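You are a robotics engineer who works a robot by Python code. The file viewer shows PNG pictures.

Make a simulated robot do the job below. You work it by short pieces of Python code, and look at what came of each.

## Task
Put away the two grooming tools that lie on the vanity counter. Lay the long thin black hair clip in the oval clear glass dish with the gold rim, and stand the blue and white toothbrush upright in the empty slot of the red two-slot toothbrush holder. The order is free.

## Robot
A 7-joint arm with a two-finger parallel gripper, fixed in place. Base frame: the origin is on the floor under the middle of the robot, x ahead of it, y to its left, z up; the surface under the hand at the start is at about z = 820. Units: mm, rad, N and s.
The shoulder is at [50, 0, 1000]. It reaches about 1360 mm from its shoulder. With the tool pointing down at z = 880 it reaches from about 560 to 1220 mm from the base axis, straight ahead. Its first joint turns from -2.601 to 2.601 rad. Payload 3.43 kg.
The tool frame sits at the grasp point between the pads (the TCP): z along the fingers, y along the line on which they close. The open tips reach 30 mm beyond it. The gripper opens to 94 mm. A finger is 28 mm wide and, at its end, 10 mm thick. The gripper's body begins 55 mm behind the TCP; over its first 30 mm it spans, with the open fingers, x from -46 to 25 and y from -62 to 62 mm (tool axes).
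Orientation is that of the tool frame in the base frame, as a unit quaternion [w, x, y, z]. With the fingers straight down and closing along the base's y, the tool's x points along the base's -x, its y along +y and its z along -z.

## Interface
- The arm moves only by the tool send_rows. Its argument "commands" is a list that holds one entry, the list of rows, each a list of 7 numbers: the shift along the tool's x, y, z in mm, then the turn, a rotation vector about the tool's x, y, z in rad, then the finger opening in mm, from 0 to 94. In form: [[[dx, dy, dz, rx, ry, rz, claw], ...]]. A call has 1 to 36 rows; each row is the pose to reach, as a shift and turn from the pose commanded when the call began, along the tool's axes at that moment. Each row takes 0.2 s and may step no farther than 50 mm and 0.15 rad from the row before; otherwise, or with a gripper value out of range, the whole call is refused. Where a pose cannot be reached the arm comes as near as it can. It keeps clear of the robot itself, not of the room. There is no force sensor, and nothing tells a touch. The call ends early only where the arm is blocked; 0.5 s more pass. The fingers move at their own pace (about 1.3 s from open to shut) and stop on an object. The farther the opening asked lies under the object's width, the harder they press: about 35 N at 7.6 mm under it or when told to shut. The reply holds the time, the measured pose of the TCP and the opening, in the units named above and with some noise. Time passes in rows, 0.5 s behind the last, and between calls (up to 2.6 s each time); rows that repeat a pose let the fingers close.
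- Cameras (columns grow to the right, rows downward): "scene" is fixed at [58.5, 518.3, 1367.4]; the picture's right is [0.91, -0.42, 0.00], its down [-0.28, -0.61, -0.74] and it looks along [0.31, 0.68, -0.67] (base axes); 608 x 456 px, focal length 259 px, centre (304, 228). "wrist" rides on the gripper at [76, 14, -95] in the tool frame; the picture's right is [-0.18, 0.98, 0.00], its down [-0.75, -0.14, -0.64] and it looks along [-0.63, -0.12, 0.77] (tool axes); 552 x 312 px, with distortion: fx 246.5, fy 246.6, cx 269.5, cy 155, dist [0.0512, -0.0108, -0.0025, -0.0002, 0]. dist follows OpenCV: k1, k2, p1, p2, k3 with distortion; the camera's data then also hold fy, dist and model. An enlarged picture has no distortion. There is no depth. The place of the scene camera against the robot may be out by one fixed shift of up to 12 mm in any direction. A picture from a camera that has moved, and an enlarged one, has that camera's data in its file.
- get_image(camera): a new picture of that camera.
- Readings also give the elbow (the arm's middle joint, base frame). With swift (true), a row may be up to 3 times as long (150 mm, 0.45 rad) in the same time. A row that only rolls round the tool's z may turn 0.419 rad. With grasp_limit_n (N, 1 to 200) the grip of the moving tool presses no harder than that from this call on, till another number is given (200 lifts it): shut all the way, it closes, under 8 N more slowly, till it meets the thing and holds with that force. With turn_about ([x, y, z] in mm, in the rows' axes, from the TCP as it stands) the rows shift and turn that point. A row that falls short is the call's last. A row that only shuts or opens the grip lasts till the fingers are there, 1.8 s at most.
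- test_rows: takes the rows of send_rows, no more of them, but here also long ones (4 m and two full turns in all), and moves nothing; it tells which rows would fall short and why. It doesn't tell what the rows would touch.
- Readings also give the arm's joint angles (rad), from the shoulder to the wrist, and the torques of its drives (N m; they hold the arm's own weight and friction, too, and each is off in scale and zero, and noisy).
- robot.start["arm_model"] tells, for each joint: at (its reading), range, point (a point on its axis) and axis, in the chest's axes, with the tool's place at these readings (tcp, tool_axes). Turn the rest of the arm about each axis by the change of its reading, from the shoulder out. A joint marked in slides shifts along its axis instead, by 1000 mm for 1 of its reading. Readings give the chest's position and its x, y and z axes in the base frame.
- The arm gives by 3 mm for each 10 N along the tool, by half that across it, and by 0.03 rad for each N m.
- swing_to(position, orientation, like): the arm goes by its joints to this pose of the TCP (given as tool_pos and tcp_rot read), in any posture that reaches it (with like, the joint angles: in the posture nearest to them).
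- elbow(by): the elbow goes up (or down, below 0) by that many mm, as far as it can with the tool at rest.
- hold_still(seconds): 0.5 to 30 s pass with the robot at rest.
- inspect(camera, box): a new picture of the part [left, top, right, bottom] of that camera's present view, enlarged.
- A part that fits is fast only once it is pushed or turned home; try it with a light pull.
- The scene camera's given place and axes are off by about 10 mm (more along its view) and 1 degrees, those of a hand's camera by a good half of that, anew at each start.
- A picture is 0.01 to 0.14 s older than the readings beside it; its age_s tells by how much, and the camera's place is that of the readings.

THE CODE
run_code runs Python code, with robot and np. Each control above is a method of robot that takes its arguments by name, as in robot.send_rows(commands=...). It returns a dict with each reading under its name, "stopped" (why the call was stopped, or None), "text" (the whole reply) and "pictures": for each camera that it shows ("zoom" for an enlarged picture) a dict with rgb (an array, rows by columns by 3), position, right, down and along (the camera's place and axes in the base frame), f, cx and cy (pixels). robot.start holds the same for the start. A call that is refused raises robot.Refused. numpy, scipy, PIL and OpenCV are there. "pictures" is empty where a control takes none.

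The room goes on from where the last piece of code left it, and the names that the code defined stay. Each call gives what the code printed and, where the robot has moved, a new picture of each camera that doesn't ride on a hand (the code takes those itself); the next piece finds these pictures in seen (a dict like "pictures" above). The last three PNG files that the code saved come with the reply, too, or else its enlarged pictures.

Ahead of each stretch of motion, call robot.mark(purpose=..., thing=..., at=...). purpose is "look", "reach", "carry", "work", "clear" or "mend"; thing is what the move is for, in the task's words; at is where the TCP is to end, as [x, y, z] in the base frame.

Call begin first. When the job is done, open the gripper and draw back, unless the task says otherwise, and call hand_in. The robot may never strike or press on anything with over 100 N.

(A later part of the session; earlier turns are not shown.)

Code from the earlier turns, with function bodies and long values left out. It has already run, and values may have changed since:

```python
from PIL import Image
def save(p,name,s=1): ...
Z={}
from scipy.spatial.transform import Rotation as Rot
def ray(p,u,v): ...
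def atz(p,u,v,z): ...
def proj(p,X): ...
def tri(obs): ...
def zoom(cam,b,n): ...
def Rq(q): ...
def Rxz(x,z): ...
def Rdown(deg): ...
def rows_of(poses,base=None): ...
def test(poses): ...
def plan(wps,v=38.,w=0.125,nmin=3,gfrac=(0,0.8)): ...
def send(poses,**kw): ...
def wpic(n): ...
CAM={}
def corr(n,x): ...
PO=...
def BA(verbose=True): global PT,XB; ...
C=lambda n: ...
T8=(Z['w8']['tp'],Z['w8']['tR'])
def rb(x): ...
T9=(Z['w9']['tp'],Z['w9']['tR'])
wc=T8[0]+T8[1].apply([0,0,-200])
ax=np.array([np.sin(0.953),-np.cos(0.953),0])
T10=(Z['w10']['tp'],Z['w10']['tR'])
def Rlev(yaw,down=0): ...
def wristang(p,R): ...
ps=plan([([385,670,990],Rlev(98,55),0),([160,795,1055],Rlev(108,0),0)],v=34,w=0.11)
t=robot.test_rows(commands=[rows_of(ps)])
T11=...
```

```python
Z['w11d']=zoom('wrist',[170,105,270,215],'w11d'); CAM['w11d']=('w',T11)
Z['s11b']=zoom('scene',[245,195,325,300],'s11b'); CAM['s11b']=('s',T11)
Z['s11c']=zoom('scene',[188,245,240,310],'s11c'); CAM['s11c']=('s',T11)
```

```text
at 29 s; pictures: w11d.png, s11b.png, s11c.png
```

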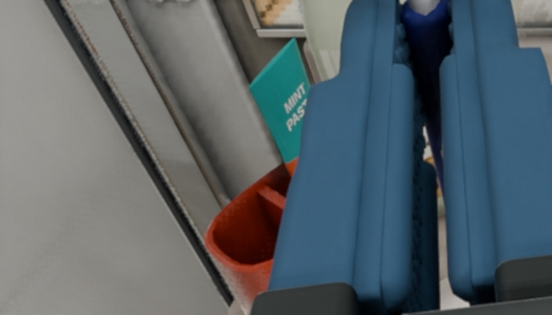

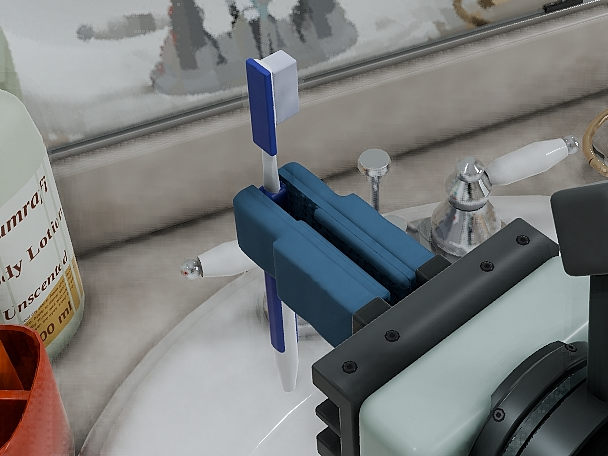

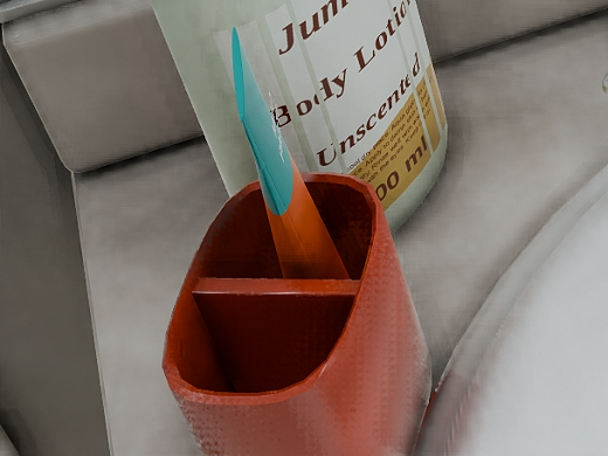

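```python
def tocam(n,Tfrom,Tto):
    c=C(n);Rr=Tto[1]*Tfrom[1].inv()
    return dict(c,position=Tto[0]+Rr.apply(c['position']-Tfrom[0]),**{a:Rr.apply(c[a]) for a in('right','down','along')})
def report():
    print('tube far',tri([(C('w11d'),294,39),(C('s11c'),235,27)]),'tube near',tri([(C('w11d'),249,88),(C('s11c'),241,118)]))
    print('divider L',tri([(C('w11d'),262,189),(C('s11c'),195,285)]))
    print('mirror corner',tri([(C('w11d'),259,36),(C('h3'),138,335)]))
    for nm,a,b in [('tail',(288,391),(421,391)),('head',(256,61),(125,79))]:
        X,e=tri([(C('s11b'),*a),(tocam('s10',T10,T11),*b)]); print(nm,X,T11[1].inv().apply(X-T11[0]),e)
report()
PO['tubef']=[('w11d',294,39),('s11c',235,27)];PO['tuben']=[('w11d',249,88),('s11c',241,118)];PO['div']=[('w11d',262,189),('s11c',195,285)]
PO['mc']=[('w11d',259,36),('h3',138,335)]
PO['popup']=[('w11',844/2,303/2),('s11b',374,160)]
PO['knobL']=[('w11',750/2,329/2),('holder',519,158)]
PO['seam']=[('w6',498/2,12/2),('dish2',110,274)]
PO['hf']=[('w4c',348,260),('w8c',266,124),('tools',208,159)]
PO['wt']=[('w4c',350,232),('w8c',273,162),('tools',234,184)]
PO['cf2']=[('w7c',297,249),('s7',412,199)];PO['pr2']=[('w7c',285,199),('s7',348,231)]
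XB0=XB.copy();BA();report()
```

```text
tube far (array([ 30.8, 945. , 976.2]), [0.4, 0.4]) tube near (array([ 26.7, 908.1, 976.1]), [0.1, 0.1])
divider L (array([ -4.3, 921.6, 899.1]), [0.1, 0.1])
mirror corner (array([ -90.5, 1074.6,  893. ]), [0.4, 0.4])
tail [150.1 817.5 941.5] [-113.2   -3.2   26.4] [0.9, 0.9]
head [ 152.5  821.  1125.5] [70.7 -0.  28.8] [1.4, 1.4]
cal [ 4.   6.8 -6.7  3.8 -1.4 -4.5  2.1 -2.1  0.2  3.3 -1.3 15.4 14.  29.9
  0.7] 
sd [2.9 3.1 2.  3.8 4.6 3.8 0.9 0.5 1.2 2.1 2.7 2.6 0.3 0.7 0.4]
cfar [512.1 593.7 821.5] [0.5 0.7 1.2]
cnear [521.8 510.2 821.5] [0.5 0.5 1.5]
prong [517.6 570.1 818.6] [0.5 0.7 1.3]
blueL [470.1 519.7 825.6] [0.6 0.5 1.3]
blueR [479.2 519.3 824.9] [0.5 0.6 1.5]
tail [472.8 488.6 823.8] [0.9 1.  1.9]
corner [565.6 485.2 813.3] [1.1 1.2 2.2]
pump [534.2 859.7 997.3] [1.  0.7 2.4]
tubef [ 33.5 941.4 978.9] [2.1 3.2 2.3]
tuben [ 29.3 905.2 978.6] [2.  2.6 2.1]
div [ -0.8 917.7 903.4] [2.5 3.1 3.3]
mc [ -84.7 1067.1  898.2] [4.1 5.8 4. ]
popup [265.2 975.6 907.7] [ 3.4 11.4 10.1]
knobL [214.1 952.6 903. ] [1.2 7.6 7.5]
seam [425.6 972.1 846.7] [0.7 0.4 2.8]
hf [477.1 613.1 826.3] [0.5 0.4 1. ]
wt [477.  596.6 829.1] [0.3 0.4 1. ]
cf2 [529.9 969.9 838.4] [2.2 0.6 3.4]
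pr2 [506.  968.4 835.8] [1.8 0.6 3.4]
[ 0.5  0.8 -0.8  0.3 -0.1 -0.4  0.5 -0.5  0.1  0.5 -0.2  2.2  0.6 -0.1
  1.  -1.4 -0.6  0.1  1.  -0.2 -1.1 -0.6 -1.7  4.7  1.   2.7 -0.8  2.9
  0.7  0.2  0.3 -0.3 -0.1 -0.8 -0.2  0.4  0.4  0.4  0.4 -0.1 -1.1 -0.2
 -1.  -0.2  0.1 -0.2 -0.1  1.3  0.5 -0.9 -0.4 -0.4 -0.1 -0.6  0.6  1.
  0.3 -1.3 -0.1 -0.1 -0.2  1.5  0.4 -1.1 -0.2 -0.5  0.1  1.3  0.2 -0.2
  1.3 -1.3  0.1  0.3  0.4  1.8 -0.4 -0.4  0.3  0.3 -0.6  0.7 -0.1 -0.2
  0.5 -0.5  0.2  0.1 -0.1  0.3  0.1 -0.   0.  -0.  -0.   0.  -0.1  0.
  0.1  0.  -0.2  0.1  0.3  0.  -0.   0.   0.  -0.1  0.1  0.1 -0.4 -0.1
  0.3 -0.  -0.7  0.  -0.1  1.3 -0.1 -1.2 -0.  -0.7  0.2 -0.1 -0.3  0.3
 -0.2  0.1 -0.2  0.6 -0.5 -0.   0.1 -0.2  0.1 -0.   0.  -0.1  0. ]
tube far (array([ 33.5, 941.3, 978.9]), [0.0, 0.0]) tube near (array([ 29.3, 905.2, 978.6]), [0.1, 0.1])
divider L (array([ -0.8, 917.7, 903.5]), [0.3, 0.3])
mirror corner (array([ -84.7, 1067. ,  898.2]), [0.0, 0.0])
tail [151.1 817.8 942.1] [-112.7   -2.1   26.4] [0.4, 0.4]
head [ 153.1  820.3 1125.6] [70.8  0.4 28. ] [1.6, 1.6]
at 29 s; pictures: none, as the robot has not moved
```

```python
Hc=C('s11c');Hw=C('w11d')
inner=[(193,294),(180,325),(175,358),(180,378),(205,390),(245,394),(290,386),(320,366),(340,335),(355,295)]
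outer=[(165,365),(176,395),(245,404),(300,395),(330,365)]
wi=[(257,193),(232,208),(215,232),(220,248),(245,262),(270,259)]
for z in (900,904,908,912):
    print(z,'scene',[tuple(map(float,np.round(atz(Hc,u,v,z)[:2]))) for u,v in inner])
    print(z,'wrist',[tuple(map(float,np.round(atz(Hw,u,v,z)[:2]))) for u,v in wi])
print('base',[atz(C('holder'),u,v,818.5) for u,v in [(240,430),(265,436),(290,432),(312,412),(325,375)]])
print('lotion pump',tri([(C('w11'),478/2,65/2),(C('h3'),275,152)]),tri([(C('w11'),495/2,140/2),(C('h3'),293,205)]))
import matplotlib; matplotlib.use('Agg'); import matplotlib.pyplot as plt
fig,axs=plt.subplots(1,3,figsize=(15,6))
for ax_,z in zip(axs,(902,906,910)):
    a=np.array([atz(Hc,u,v,z)[:2] for u,v in inner+inner[:1]]);b=np.array([atz(Hw,u,v,z)[:2] for u,v in wi])
    ax_.plot(*a.T,'r.-');ax_.plot(*b.T,'b.-');ax_.plot([29.3,33.5],[905,941],'c-');ax_.set_aspect('equal');ax_.grid();ax_.set_title(z)
plt.savefig('slot.png',dpi=70)
```

```text
900 scene [(-2.0, 918.0), (-7.0, 908.0), (-10.0, 897.0), (-10.0, 889.0), (-4.0, 882.0), (6.0, 876.0), (18.0, 873.0), (28.0, 876.0), (35.0, 884.0), (42.0, 897.0)]
900 wrist [(-5.0, 917.0), (-14.0, 906.0), (-14.0, 889.0), (-6.0, 880.0), (12.0, 874.0), (24.0, 877.0)]
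904 scene [(-2.0, 915.0), (-7.0, 905.0), (-10.0, 894.0), (-9.0, 886.0), (-3.0, 879.0), (7.0, 873.0), (19.0, 870.0), (28.0, 873.0), (35.0, 881.0), (42.0, 894.0)]
904 wrist [(-2.0, 914.0), (-10.0, 902.0), (-11.0, 886.0), (-2.0, 877.0), (15.0, 871.0), (27.0, 874.0)]
908 scene [(-1.0, 911.0), (-6.0, 901.0), (-9.0, 890.0), (-9.0, 883.0), (-3.0, 876.0), (7.0, 870.0), (19.0, 867.0), (28.0, 870.0), (36.0, 878.0), (42.0, 890.0)]
908 wrist [(2.0, 910.0), (-6.0, 899.0), (-7.0, 883.0), (1.0, 874.0), (18.0, 868.0), (30.0, 871.0)]
912 scene [(-1.0, 908.0), (-6.0, 898.0), (-9.0, 887.0), (-8.0, 880.0), (-2.0, 873.0), (8.0, 867.0), (20.0, 864.0), (29.0, 867.0), (36.0, 875.0), (43.0, 887.0)]
912 wrist [(6.0, 907.0), (-3.0, 895.0), (-3.0, 880.0), (5.0, 871.0), (22.0, 865.0), (33.0, 869.0)]
base [array([-10.5, 880.8, 818.5]), array([  3.1, 870. , 818.5]), array([ 18. , 866. , 818.5]), array([ 33.7, 873.8, 818.5]), array([ 47.6, 896.9, 818.5])]
lotion pump (array([  48.6, 1008. , 1060.2]), [0.2, 0.2]) (array([  47.6, 1009.4, 1014.9]), [2.5, 2.5])
Traceback (most recent call last):
  File "code27", line 10, in <module>
    import matplotlib; matplotlib.use('Agg'); import matplotlib.pyplot as plt
    ^^^^^^^^^^^^^^^^^
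ModuleNotFoundError: No module named 'matplotlib'
at 29 s; pictures: none, as the robot has not moved
```

```python
for n,uvs in [('w11',[(150/2,0),(405/2,415/2)]),('s0',[(0,172),(195,395)])]:
    for uv in uvs:
        o,d=ray(C(n),*uv); print(n,o,np.degrees(np.arctan2(d[1],d[0])).round(1),[ (o+d*(y-o[1])/d[1]) for y in (1075,)])
print('floor',atz(C('s0'),195,395,0),atz(C('s0'),60,456,0))
TAIL=np.array([-113,-2.3,26.4]);HEAD=np.array([70.8,0.3,28.2]);AX=(HEAD-TAIL)/np.linalg.norm(HEAD-TAIL)
def brush_pose(tail,yaw,lean=0,ldir=205):
    R=Rlev(yaw); want=np.array([np.sin(np.radians(lean))*np.cos(np.radians(ldir)),np.sin(np.radians(lean))*np.sin(np.radians(ldir)),np.cos(np.radians(lean))])
    a=R.apply(AX);c=np.cross(a,want);R=Rot.from_rotvec(c/np.linalg.norm(c)*np.arcsin(np.linalg.norm(c)))*R
    return np.array(tail)-R.apply(TAIL),R
A=brush_pose([11,887,922],111,1);Bp=brush_pose([10,888,824],111,3.5)
print(A[0],Bp[0],wristang(*A),wristang(*Bp))
M=brush_pose([55,858,938],110,0)
ps=plan([(*M,0),(*A,0)],v=28)
test(ps+[(*Bp,0)])
```

```text
w11 [ 202.2  707.5 1133.8] 142.0 [array([-268.7, 1075. , 1122.1])]
w11 [ 202.2  707.5 1133.8] 142.1 [array([-270.3, 1075. ,  555.1])]
s0 [  62.5  525.1 1360.7] 117.7 [array([-226.3, 1075. , 1147.9])]
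s0 [  62.5  525.1 1360.7] 117.8 [array([-227.9, 1075. ,    8.8])]
floor [-229.8 1078.6   -0. ] [-744.7 1086.3    0. ]
[  19.7  860.7 1034.7] [ 14.3 859.7 936.5] (675, 1033, np.float64(0.43), np.float64(1.49)) (677, 934, np.float64(0.44), np.float64(1.82))
every row is in reach
at 29 s; pictures: scene
```

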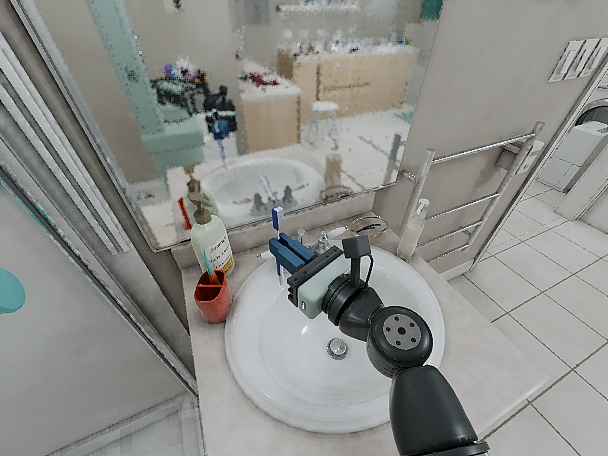

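```python
robot.mark(purpose='carry',thing='blue and white toothbrush',at=[14,860,937])
r=send(ps)
wpic('w12'); T12=(Z['w12']['tp'],Z['w12']['tR']); CAM['w12']=('w',T12)
Z['s12']=zoom('scene',[150,140,290,330],'s12'); CAM['s12']=('s',T12)
Z['w12c']=zoom('wrist',[180,70,400,220],'w12c'); CAM['w12c']=('w',T12)
print('tail',T12[0]+T12[1].apply(TAIL),proj(C('s12'),T12[0]+T12[1].apply(TAIL)),proj(C('s12'),T12[0]+T12[1].apply(HEAD)))
for k in('tubef','tuben','div'): print(k,proj(C('w12c'),PT[k]))
```

```text
clock: 31.5
tool_pos: [22.0, 860.8, 1033.8]
tcp_rot: [-0.58, 0.389, 0.586, 0.411]
gripper_width: 8.9
joint angles: [-1.506, 1.62, 0.068, 0.108, 1.492, -0.436, 1.632]
joint torques: [-1.29, 24.54, 0.01, 4.2, 0.37, 0.1, 0.24]
elbow: [87.2, 573.0, 1027.7]
joints allow a turn about the tool's z of: [1.396, -4.538]
chest position: [-0.0, 0.8, 1000.6]
chest axes: [[1.0, 0.0, 0.0], [0.0, 1.0, 0.0], [0.0, 0.0, 1.0]]
stopped None cmd [  19.7  860.7 1034.7] n 8 rot err [ 1.4 -0.4  1.1]
tail [ 13.1 887.  921.1] [269.3 359.1] [192.5 192.8]
tubef [366.4 157.1]
tuben [335.7 218.3]
div [287.6 301.8]
at 32 s; pictures: scene, w12.png, s12.png, w12c.png
```

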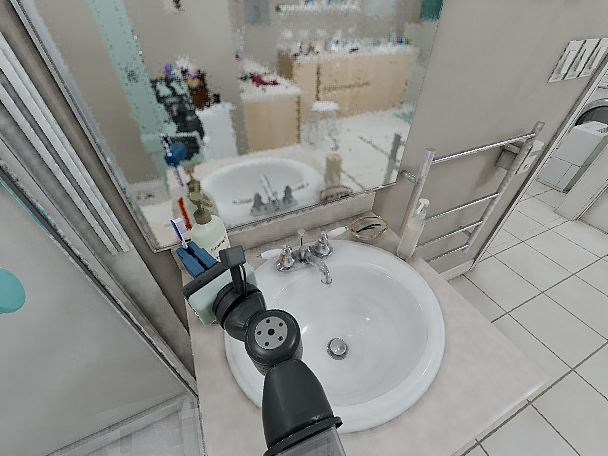

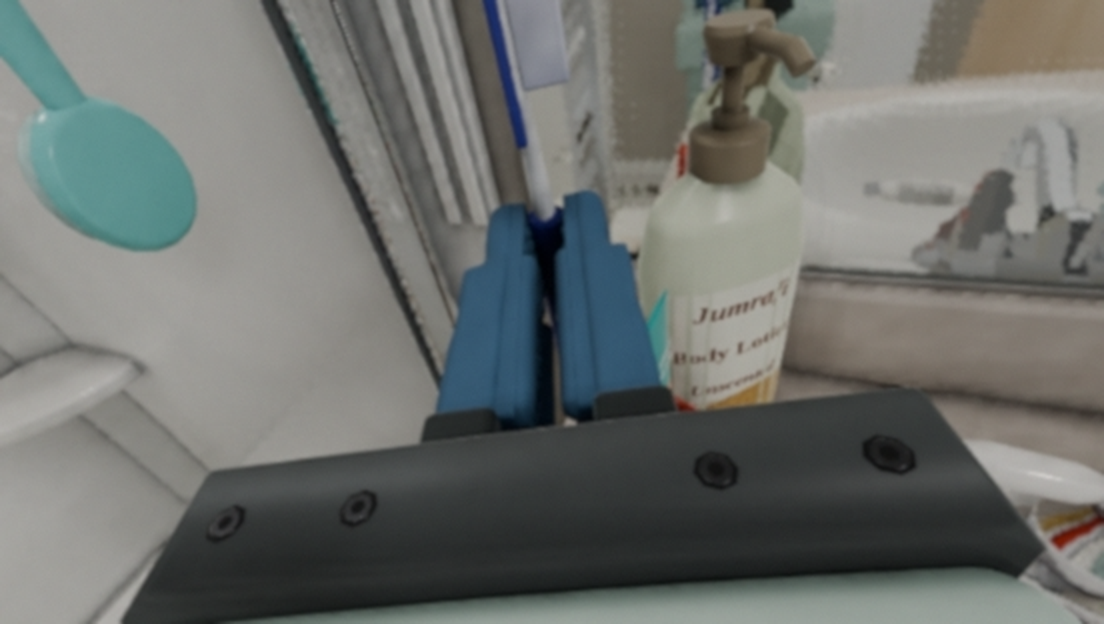

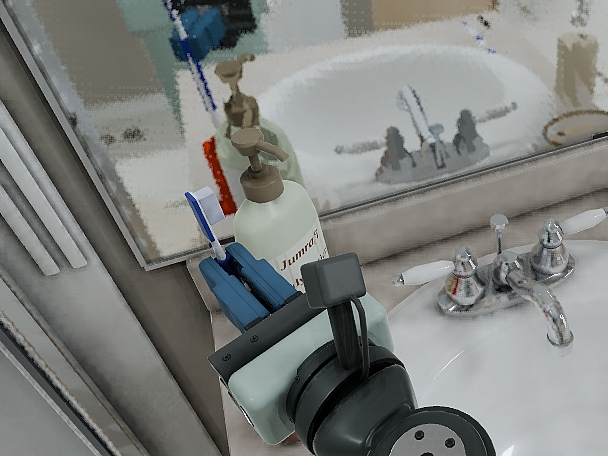

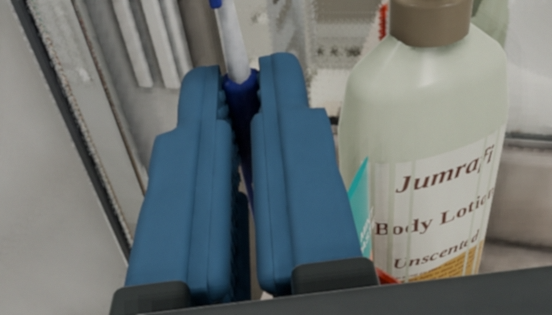

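```python
B1=brush_pose([9.5,888,880],111,2);B2=brush_pose([9,888,838],111,3.5)
ps=plan([(*B1,0),(*B2,0)],v=16)
r=send(ps)
wpic('w13'); T13=(Z['w13']['tp'],Z['w13']['tR']); CAM['w13']=('w',T13)
Z['s13']=zoom('scene',[160,200,280,340],'s13'); CAM['s13']=('s',T13)
print('tail',T13[0]+T13[1].apply(TAIL))
```

```text
clock: 33.4
tool_pos: [13.9, 859.9, 948.8]
tcp_rot: [-0.573, 0.376, 0.593, 0.423]
gripper_width: 8.9
joint angles: [-1.517, 1.492, 0.068, 0.108, 1.775, -0.433, 1.279]
joint torques: [-0.08, 24.74, -5.16, 0.65, 0.3, -0.4, 0.26]
elbow: [80.9, 577.0, 955.0]
joints allow a turn about the tool's z of: [1.745, -4.189]
chest position: [-0.0, 0.8, 1000.6]
chest axes: [[1.0, 0.0, 0.0], [0.0, 1.0, 0.0], [0.0, 0.0, 1.0]]
stopped None cmd [ 13.3 859.7 950.5] n 8 rot err [2.2 0.4 4.3]
tail [  9.1 888.1 836.3]
at 33 s; pictures: scene, w13.png, s13.png
```

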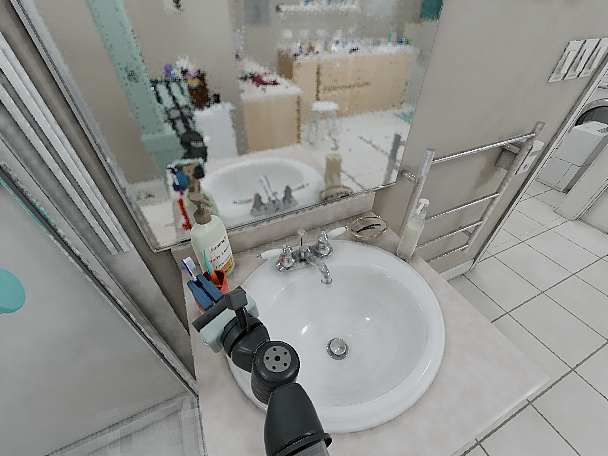

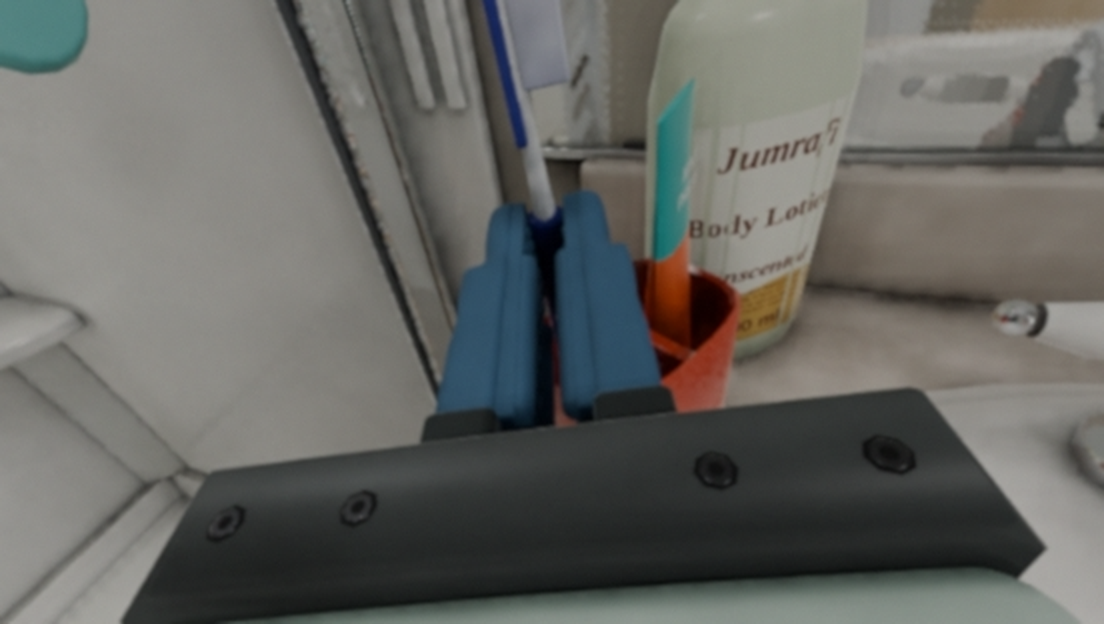

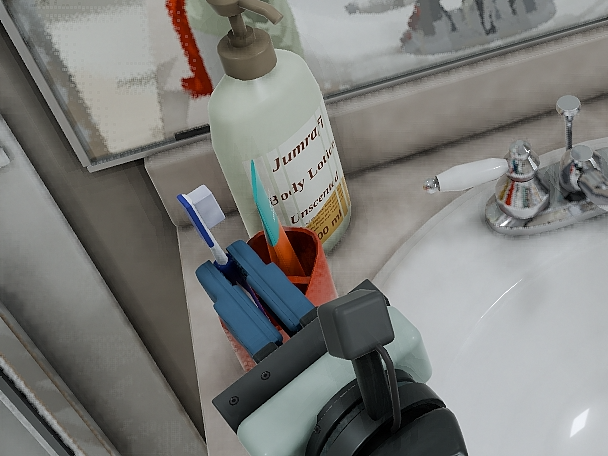

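```python
B3=brush_pose([9,888,826.5],111,3.5)
ps=plan([(*B3,0)],v=6)
r=send(ps)
wpic('w14'); T14=(Z['w14']['tp'],Z['w14']['tR']); CAM['w14']=('w',T14)
print('tail',T14[0]+T14[1].apply(TAIL))
```

```text
clock: 34.5
tool_pos: [14.3, 859.4, 939.3]
tcp_rot: [-0.573, 0.376, 0.593, 0.423]
gripper_width: 8.9
joint angles: [-1.517, 1.477, 0.07, 0.108, 1.81, -0.436, 1.241]
joint torques: [-0.29, 24.2, -5.99, 0.4, 0.51, -0.38, 0.15]
elbow: [84.3, 575.5, 946.7]
joints allow a turn about the tool's z of: [1.745, -4.189]
chest position: [-0.0, 0.8, 1000.6]
chest axes: [[1.0, 0.0, 0.0], [0.0, 1.0, 0.0], [0.0, 0.0, 1.0]]
stopped None cmd [ 13.3 859.7 939. ] n 4 rot err [2.2 0.4 4.3]
tail [  9.5 887.6 826.8]
at 35 s; pictures: scene, w14.png
```

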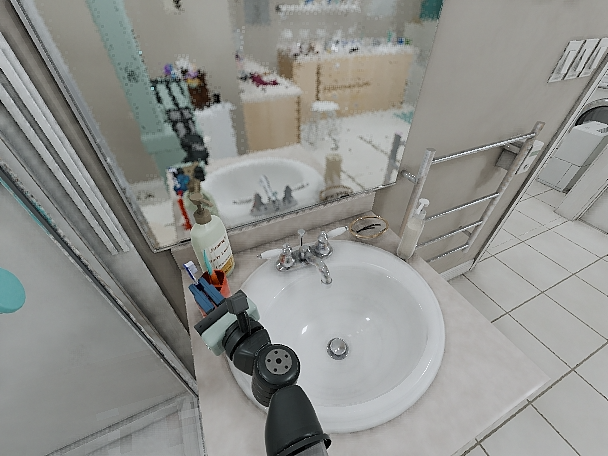

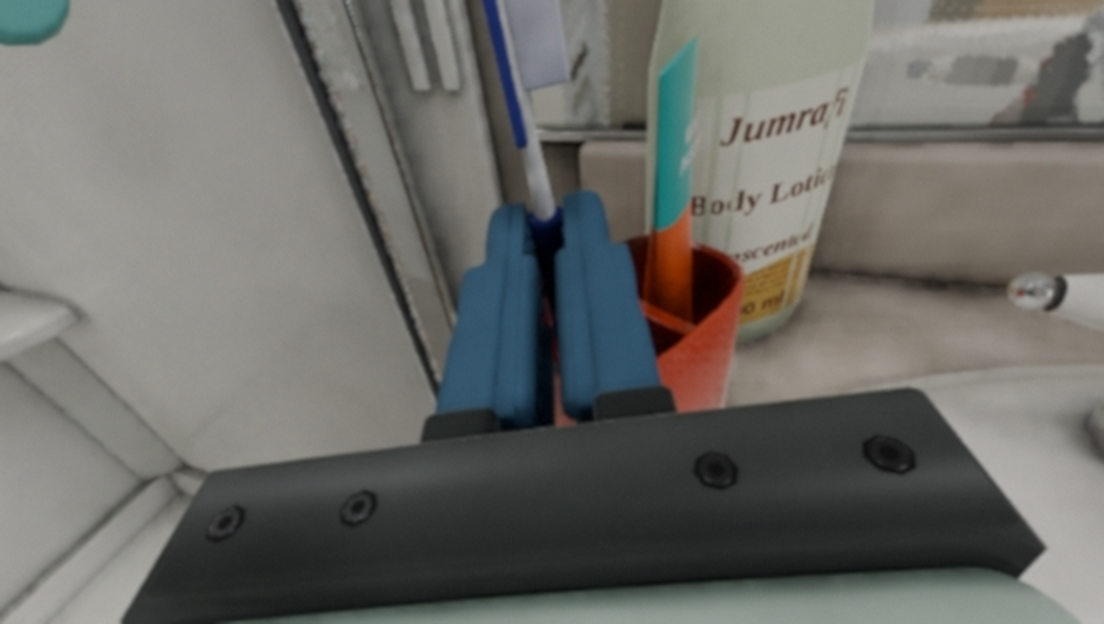

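```python
robot.mark(purpose='clear',thing='blue and white toothbrush',at=[13,860,936])
B4=brush_pose([9,888,824],111,3.5)
r=send([(*B4,0),(*B4,0),(*B4,30),(*B4,30)])
wpic('w15'); T15=(Z['w15']['tp'],Z['w15']['tR']); CAM['w15']=('w',T15)
Z['s15']=zoom('scene',[165,235,255,325],'s15'); CAM['s15']=('s',T15)
```

```text
clock: 35.8
tool_pos: [15.7, 859.7, 936.5]
tcp_rot: [-0.571, 0.374, 0.595, 0.425]
gripper_width: 29.8
joint angles: [-1.515, 1.473, 0.07, 0.108, 1.812, -0.44, 1.236]
joint torques: [-0.75, 24.4, -6.27, -0.25, 0.34, -0.17, 0.24]
elbow: [79.1, 572.4, 942.5]
joints allow a turn about the tool's z of: [1.745, -4.189]
chest position: [-0.0, 0.8, 1000.6]
chest axes: [[1.0, 0.0, 0.0], [0.0, 1.0, 0.0], [0.0, 0.0, 1.0]]
stopped None cmd [ 13.3 859.7 936.5] n 4 rot err [ 2.3 -1.1 -3.6]
at 36 s; pictures: scene, w15.png, s15.png
```

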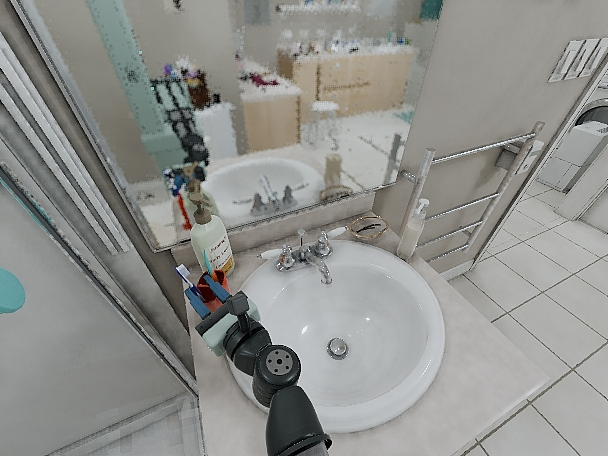

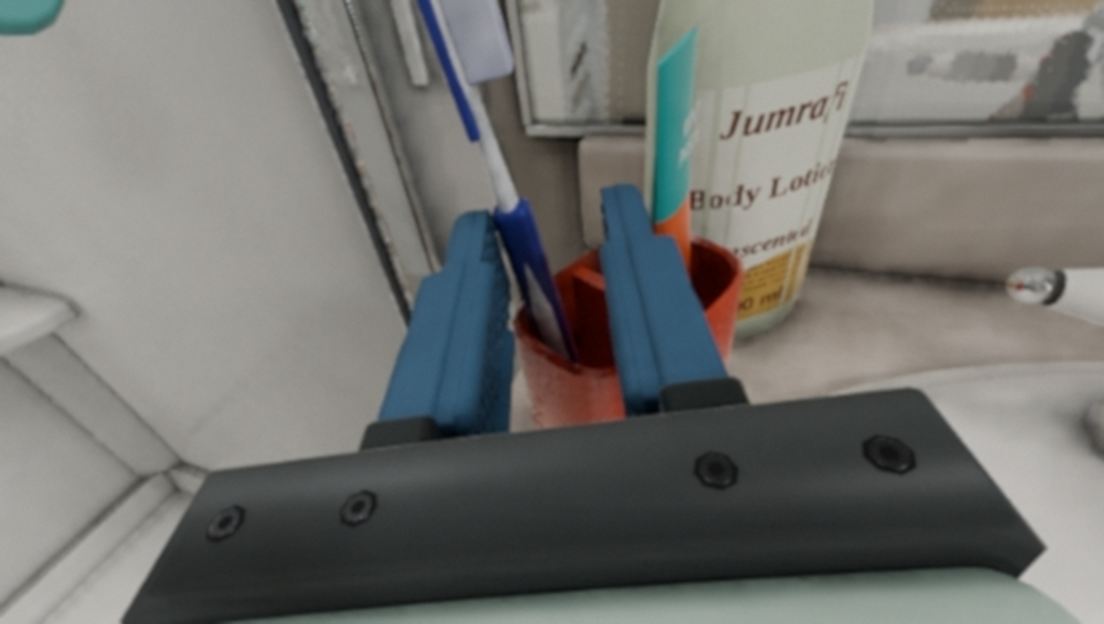

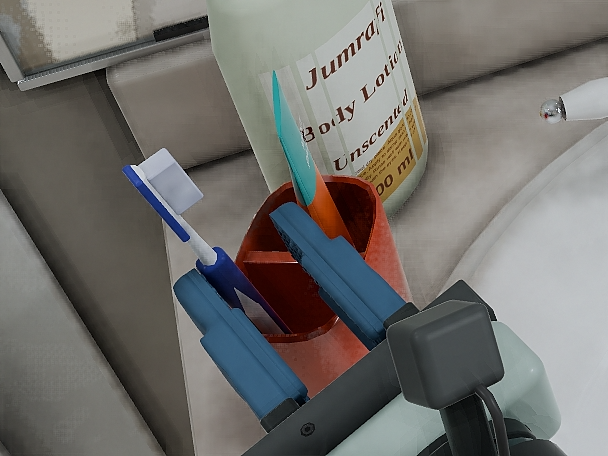

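```python
robot.mark(purpose='clear',thing='blue and white toothbrush',at=[120,745,1030])
p,R=B4
P1=p+R.apply([0,-4,-14]);P2=p+R.apply([3,-3,-45])
ps=plan([(P1,R,30),(P2,R,40),([120,745,1030],Rlev(105,12),94)],v=24)
r=send(ps)
wpic('w16'); T16=(Z['w16']['tp'],Z['w16']['tR']); CAM['w16']=('w',T16)
Z['s16']=zoom('scene',[160,240,250,330],'s16'); CAM['s16']=('s',T16)
Z['w16c']=zoom('wrist',[130,50,310,215],'w16c'); CAM['w16c']=('w',T16)
```

```text
clock: 38.4
tool_pos: [122.0, 742.9, 1030.4]
tcp_rot: [-0.5, 0.472, 0.617, 0.384]
gripper_width: 92.0
joint angles: [-1.353, 1.696, 0.017, 0.056, 0.969, -0.585, 2.15]
joint torques: [-1.15, 19.65, 2.2, 5.93, 0.58, 0.76, 0.14]
elbow: [154.5, 457.3, 1057.6]
joints allow a turn about the tool's z of: [0.873, -5.061]
chest position: [-0.0, 0.8, 1000.6]
chest axes: [[1.0, 0.0, 0.0], [0.0, 1.0, 0.0], [0.0, 0.0, 1.0]]
stopped None cmd [ 120.  745. 1030.] n 11 rot err [ 1.   2.1 -2.1]
at 38 s; pictures: scene, w16.png, s16.png, w16c.png
```

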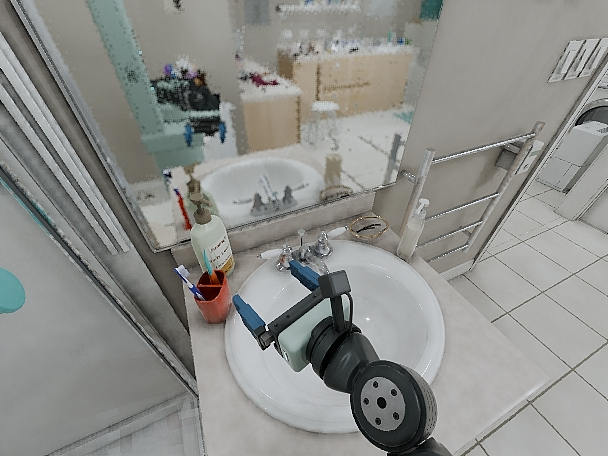

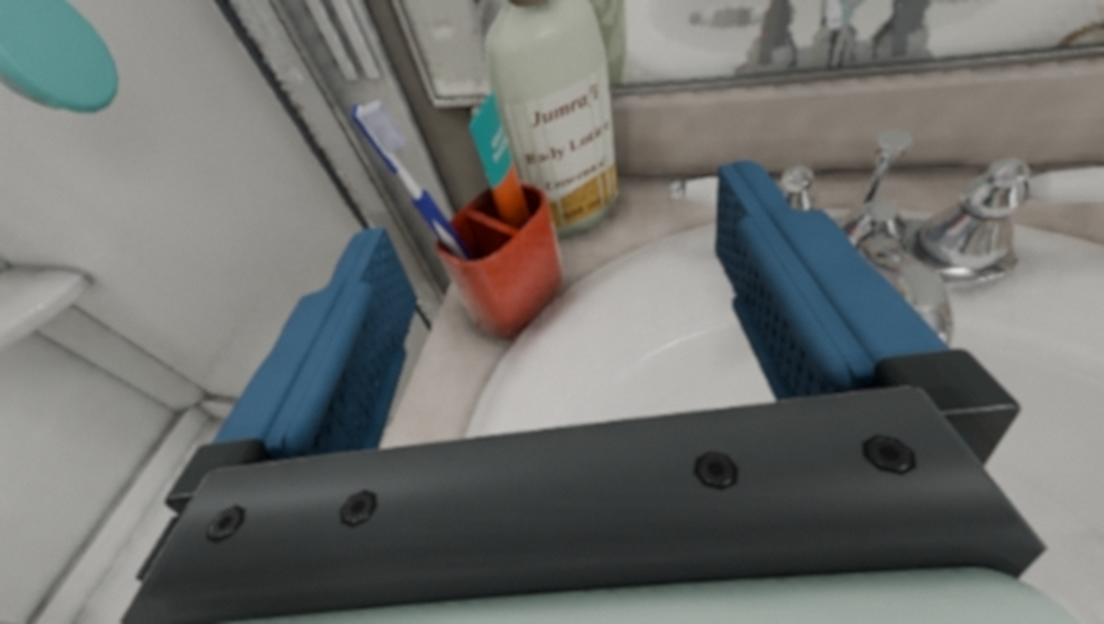

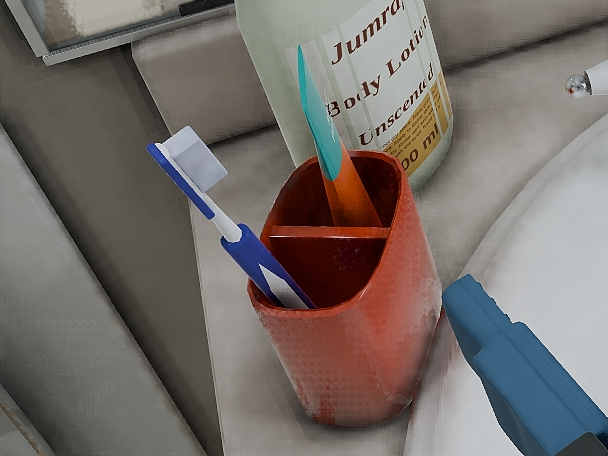

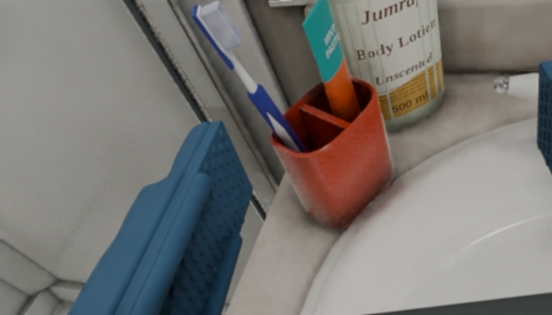

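```python
h,e1=tri([(C('w16c'),195,9),(C('s16'),153,146)]); n_,e2=tri([(C('w16c'),255,91),(C('s16'),233,236)])
print(h,e1,n_,e2); d=h-n_; print('tilt head-neck',np.degrees(np.arccos(d[2]/np.linalg.norm(d))))
d=h-np.array([9.5,888,823]); print('tilt from placed tail',np.degrees(np.arccos(d[2]/np.linalg.norm(d))),np.linalg.norm(d))
Z['fin_d']=zoom('scene',[335,195,435,270],'fin_d')
Z['fin_h']=zoom('scene',[170,200,280,330],'fin_h')
a=np.abs(Z['fin_h']['rgb'].astype(int)-Z['holder']['rgb']).sum(2); b=np.abs(Z['fin_d']['rgb'].astype(int)-Z['dish']['rgb']).sum(2)
Image.fromarray(np.clip(np.hstack([a,b]),0,255).astype(np.uint8)).save('diff.png')
```

```text
[ -18.3  882.  1006.4] [1.1, 1.1] [ -8.3 884.5 946. ] [0.7, 0.7]
tilt head-neck 9.704390123088515
tilt from placed tail 8.823237362093105 185.56912491709696
at 38 s; pictures: fin_d.png, fin_h.png, diff.png
```

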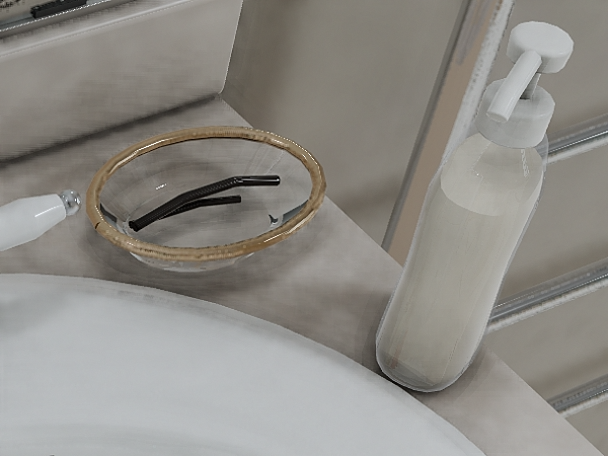

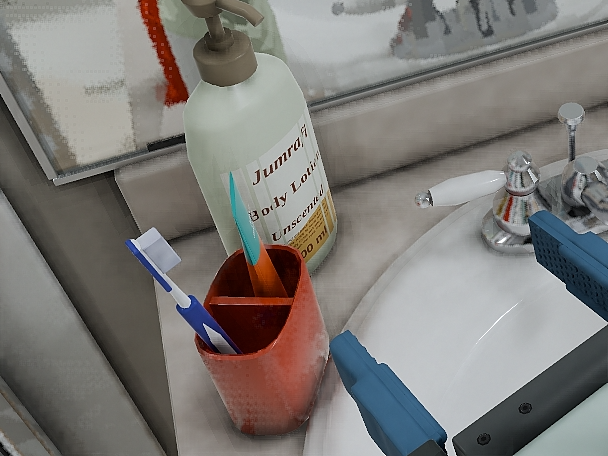

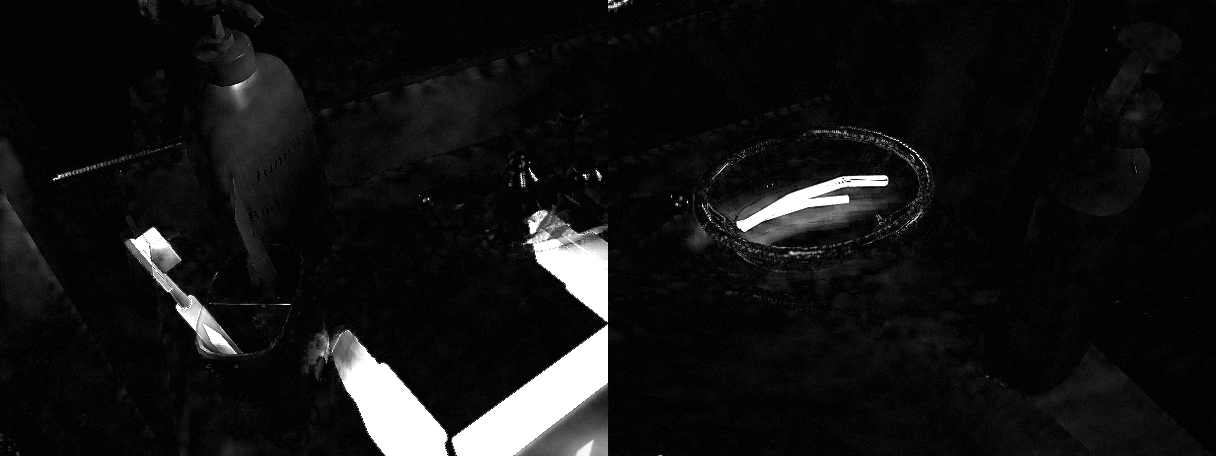

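Request:
hand_in()

```text
Handed in.
```

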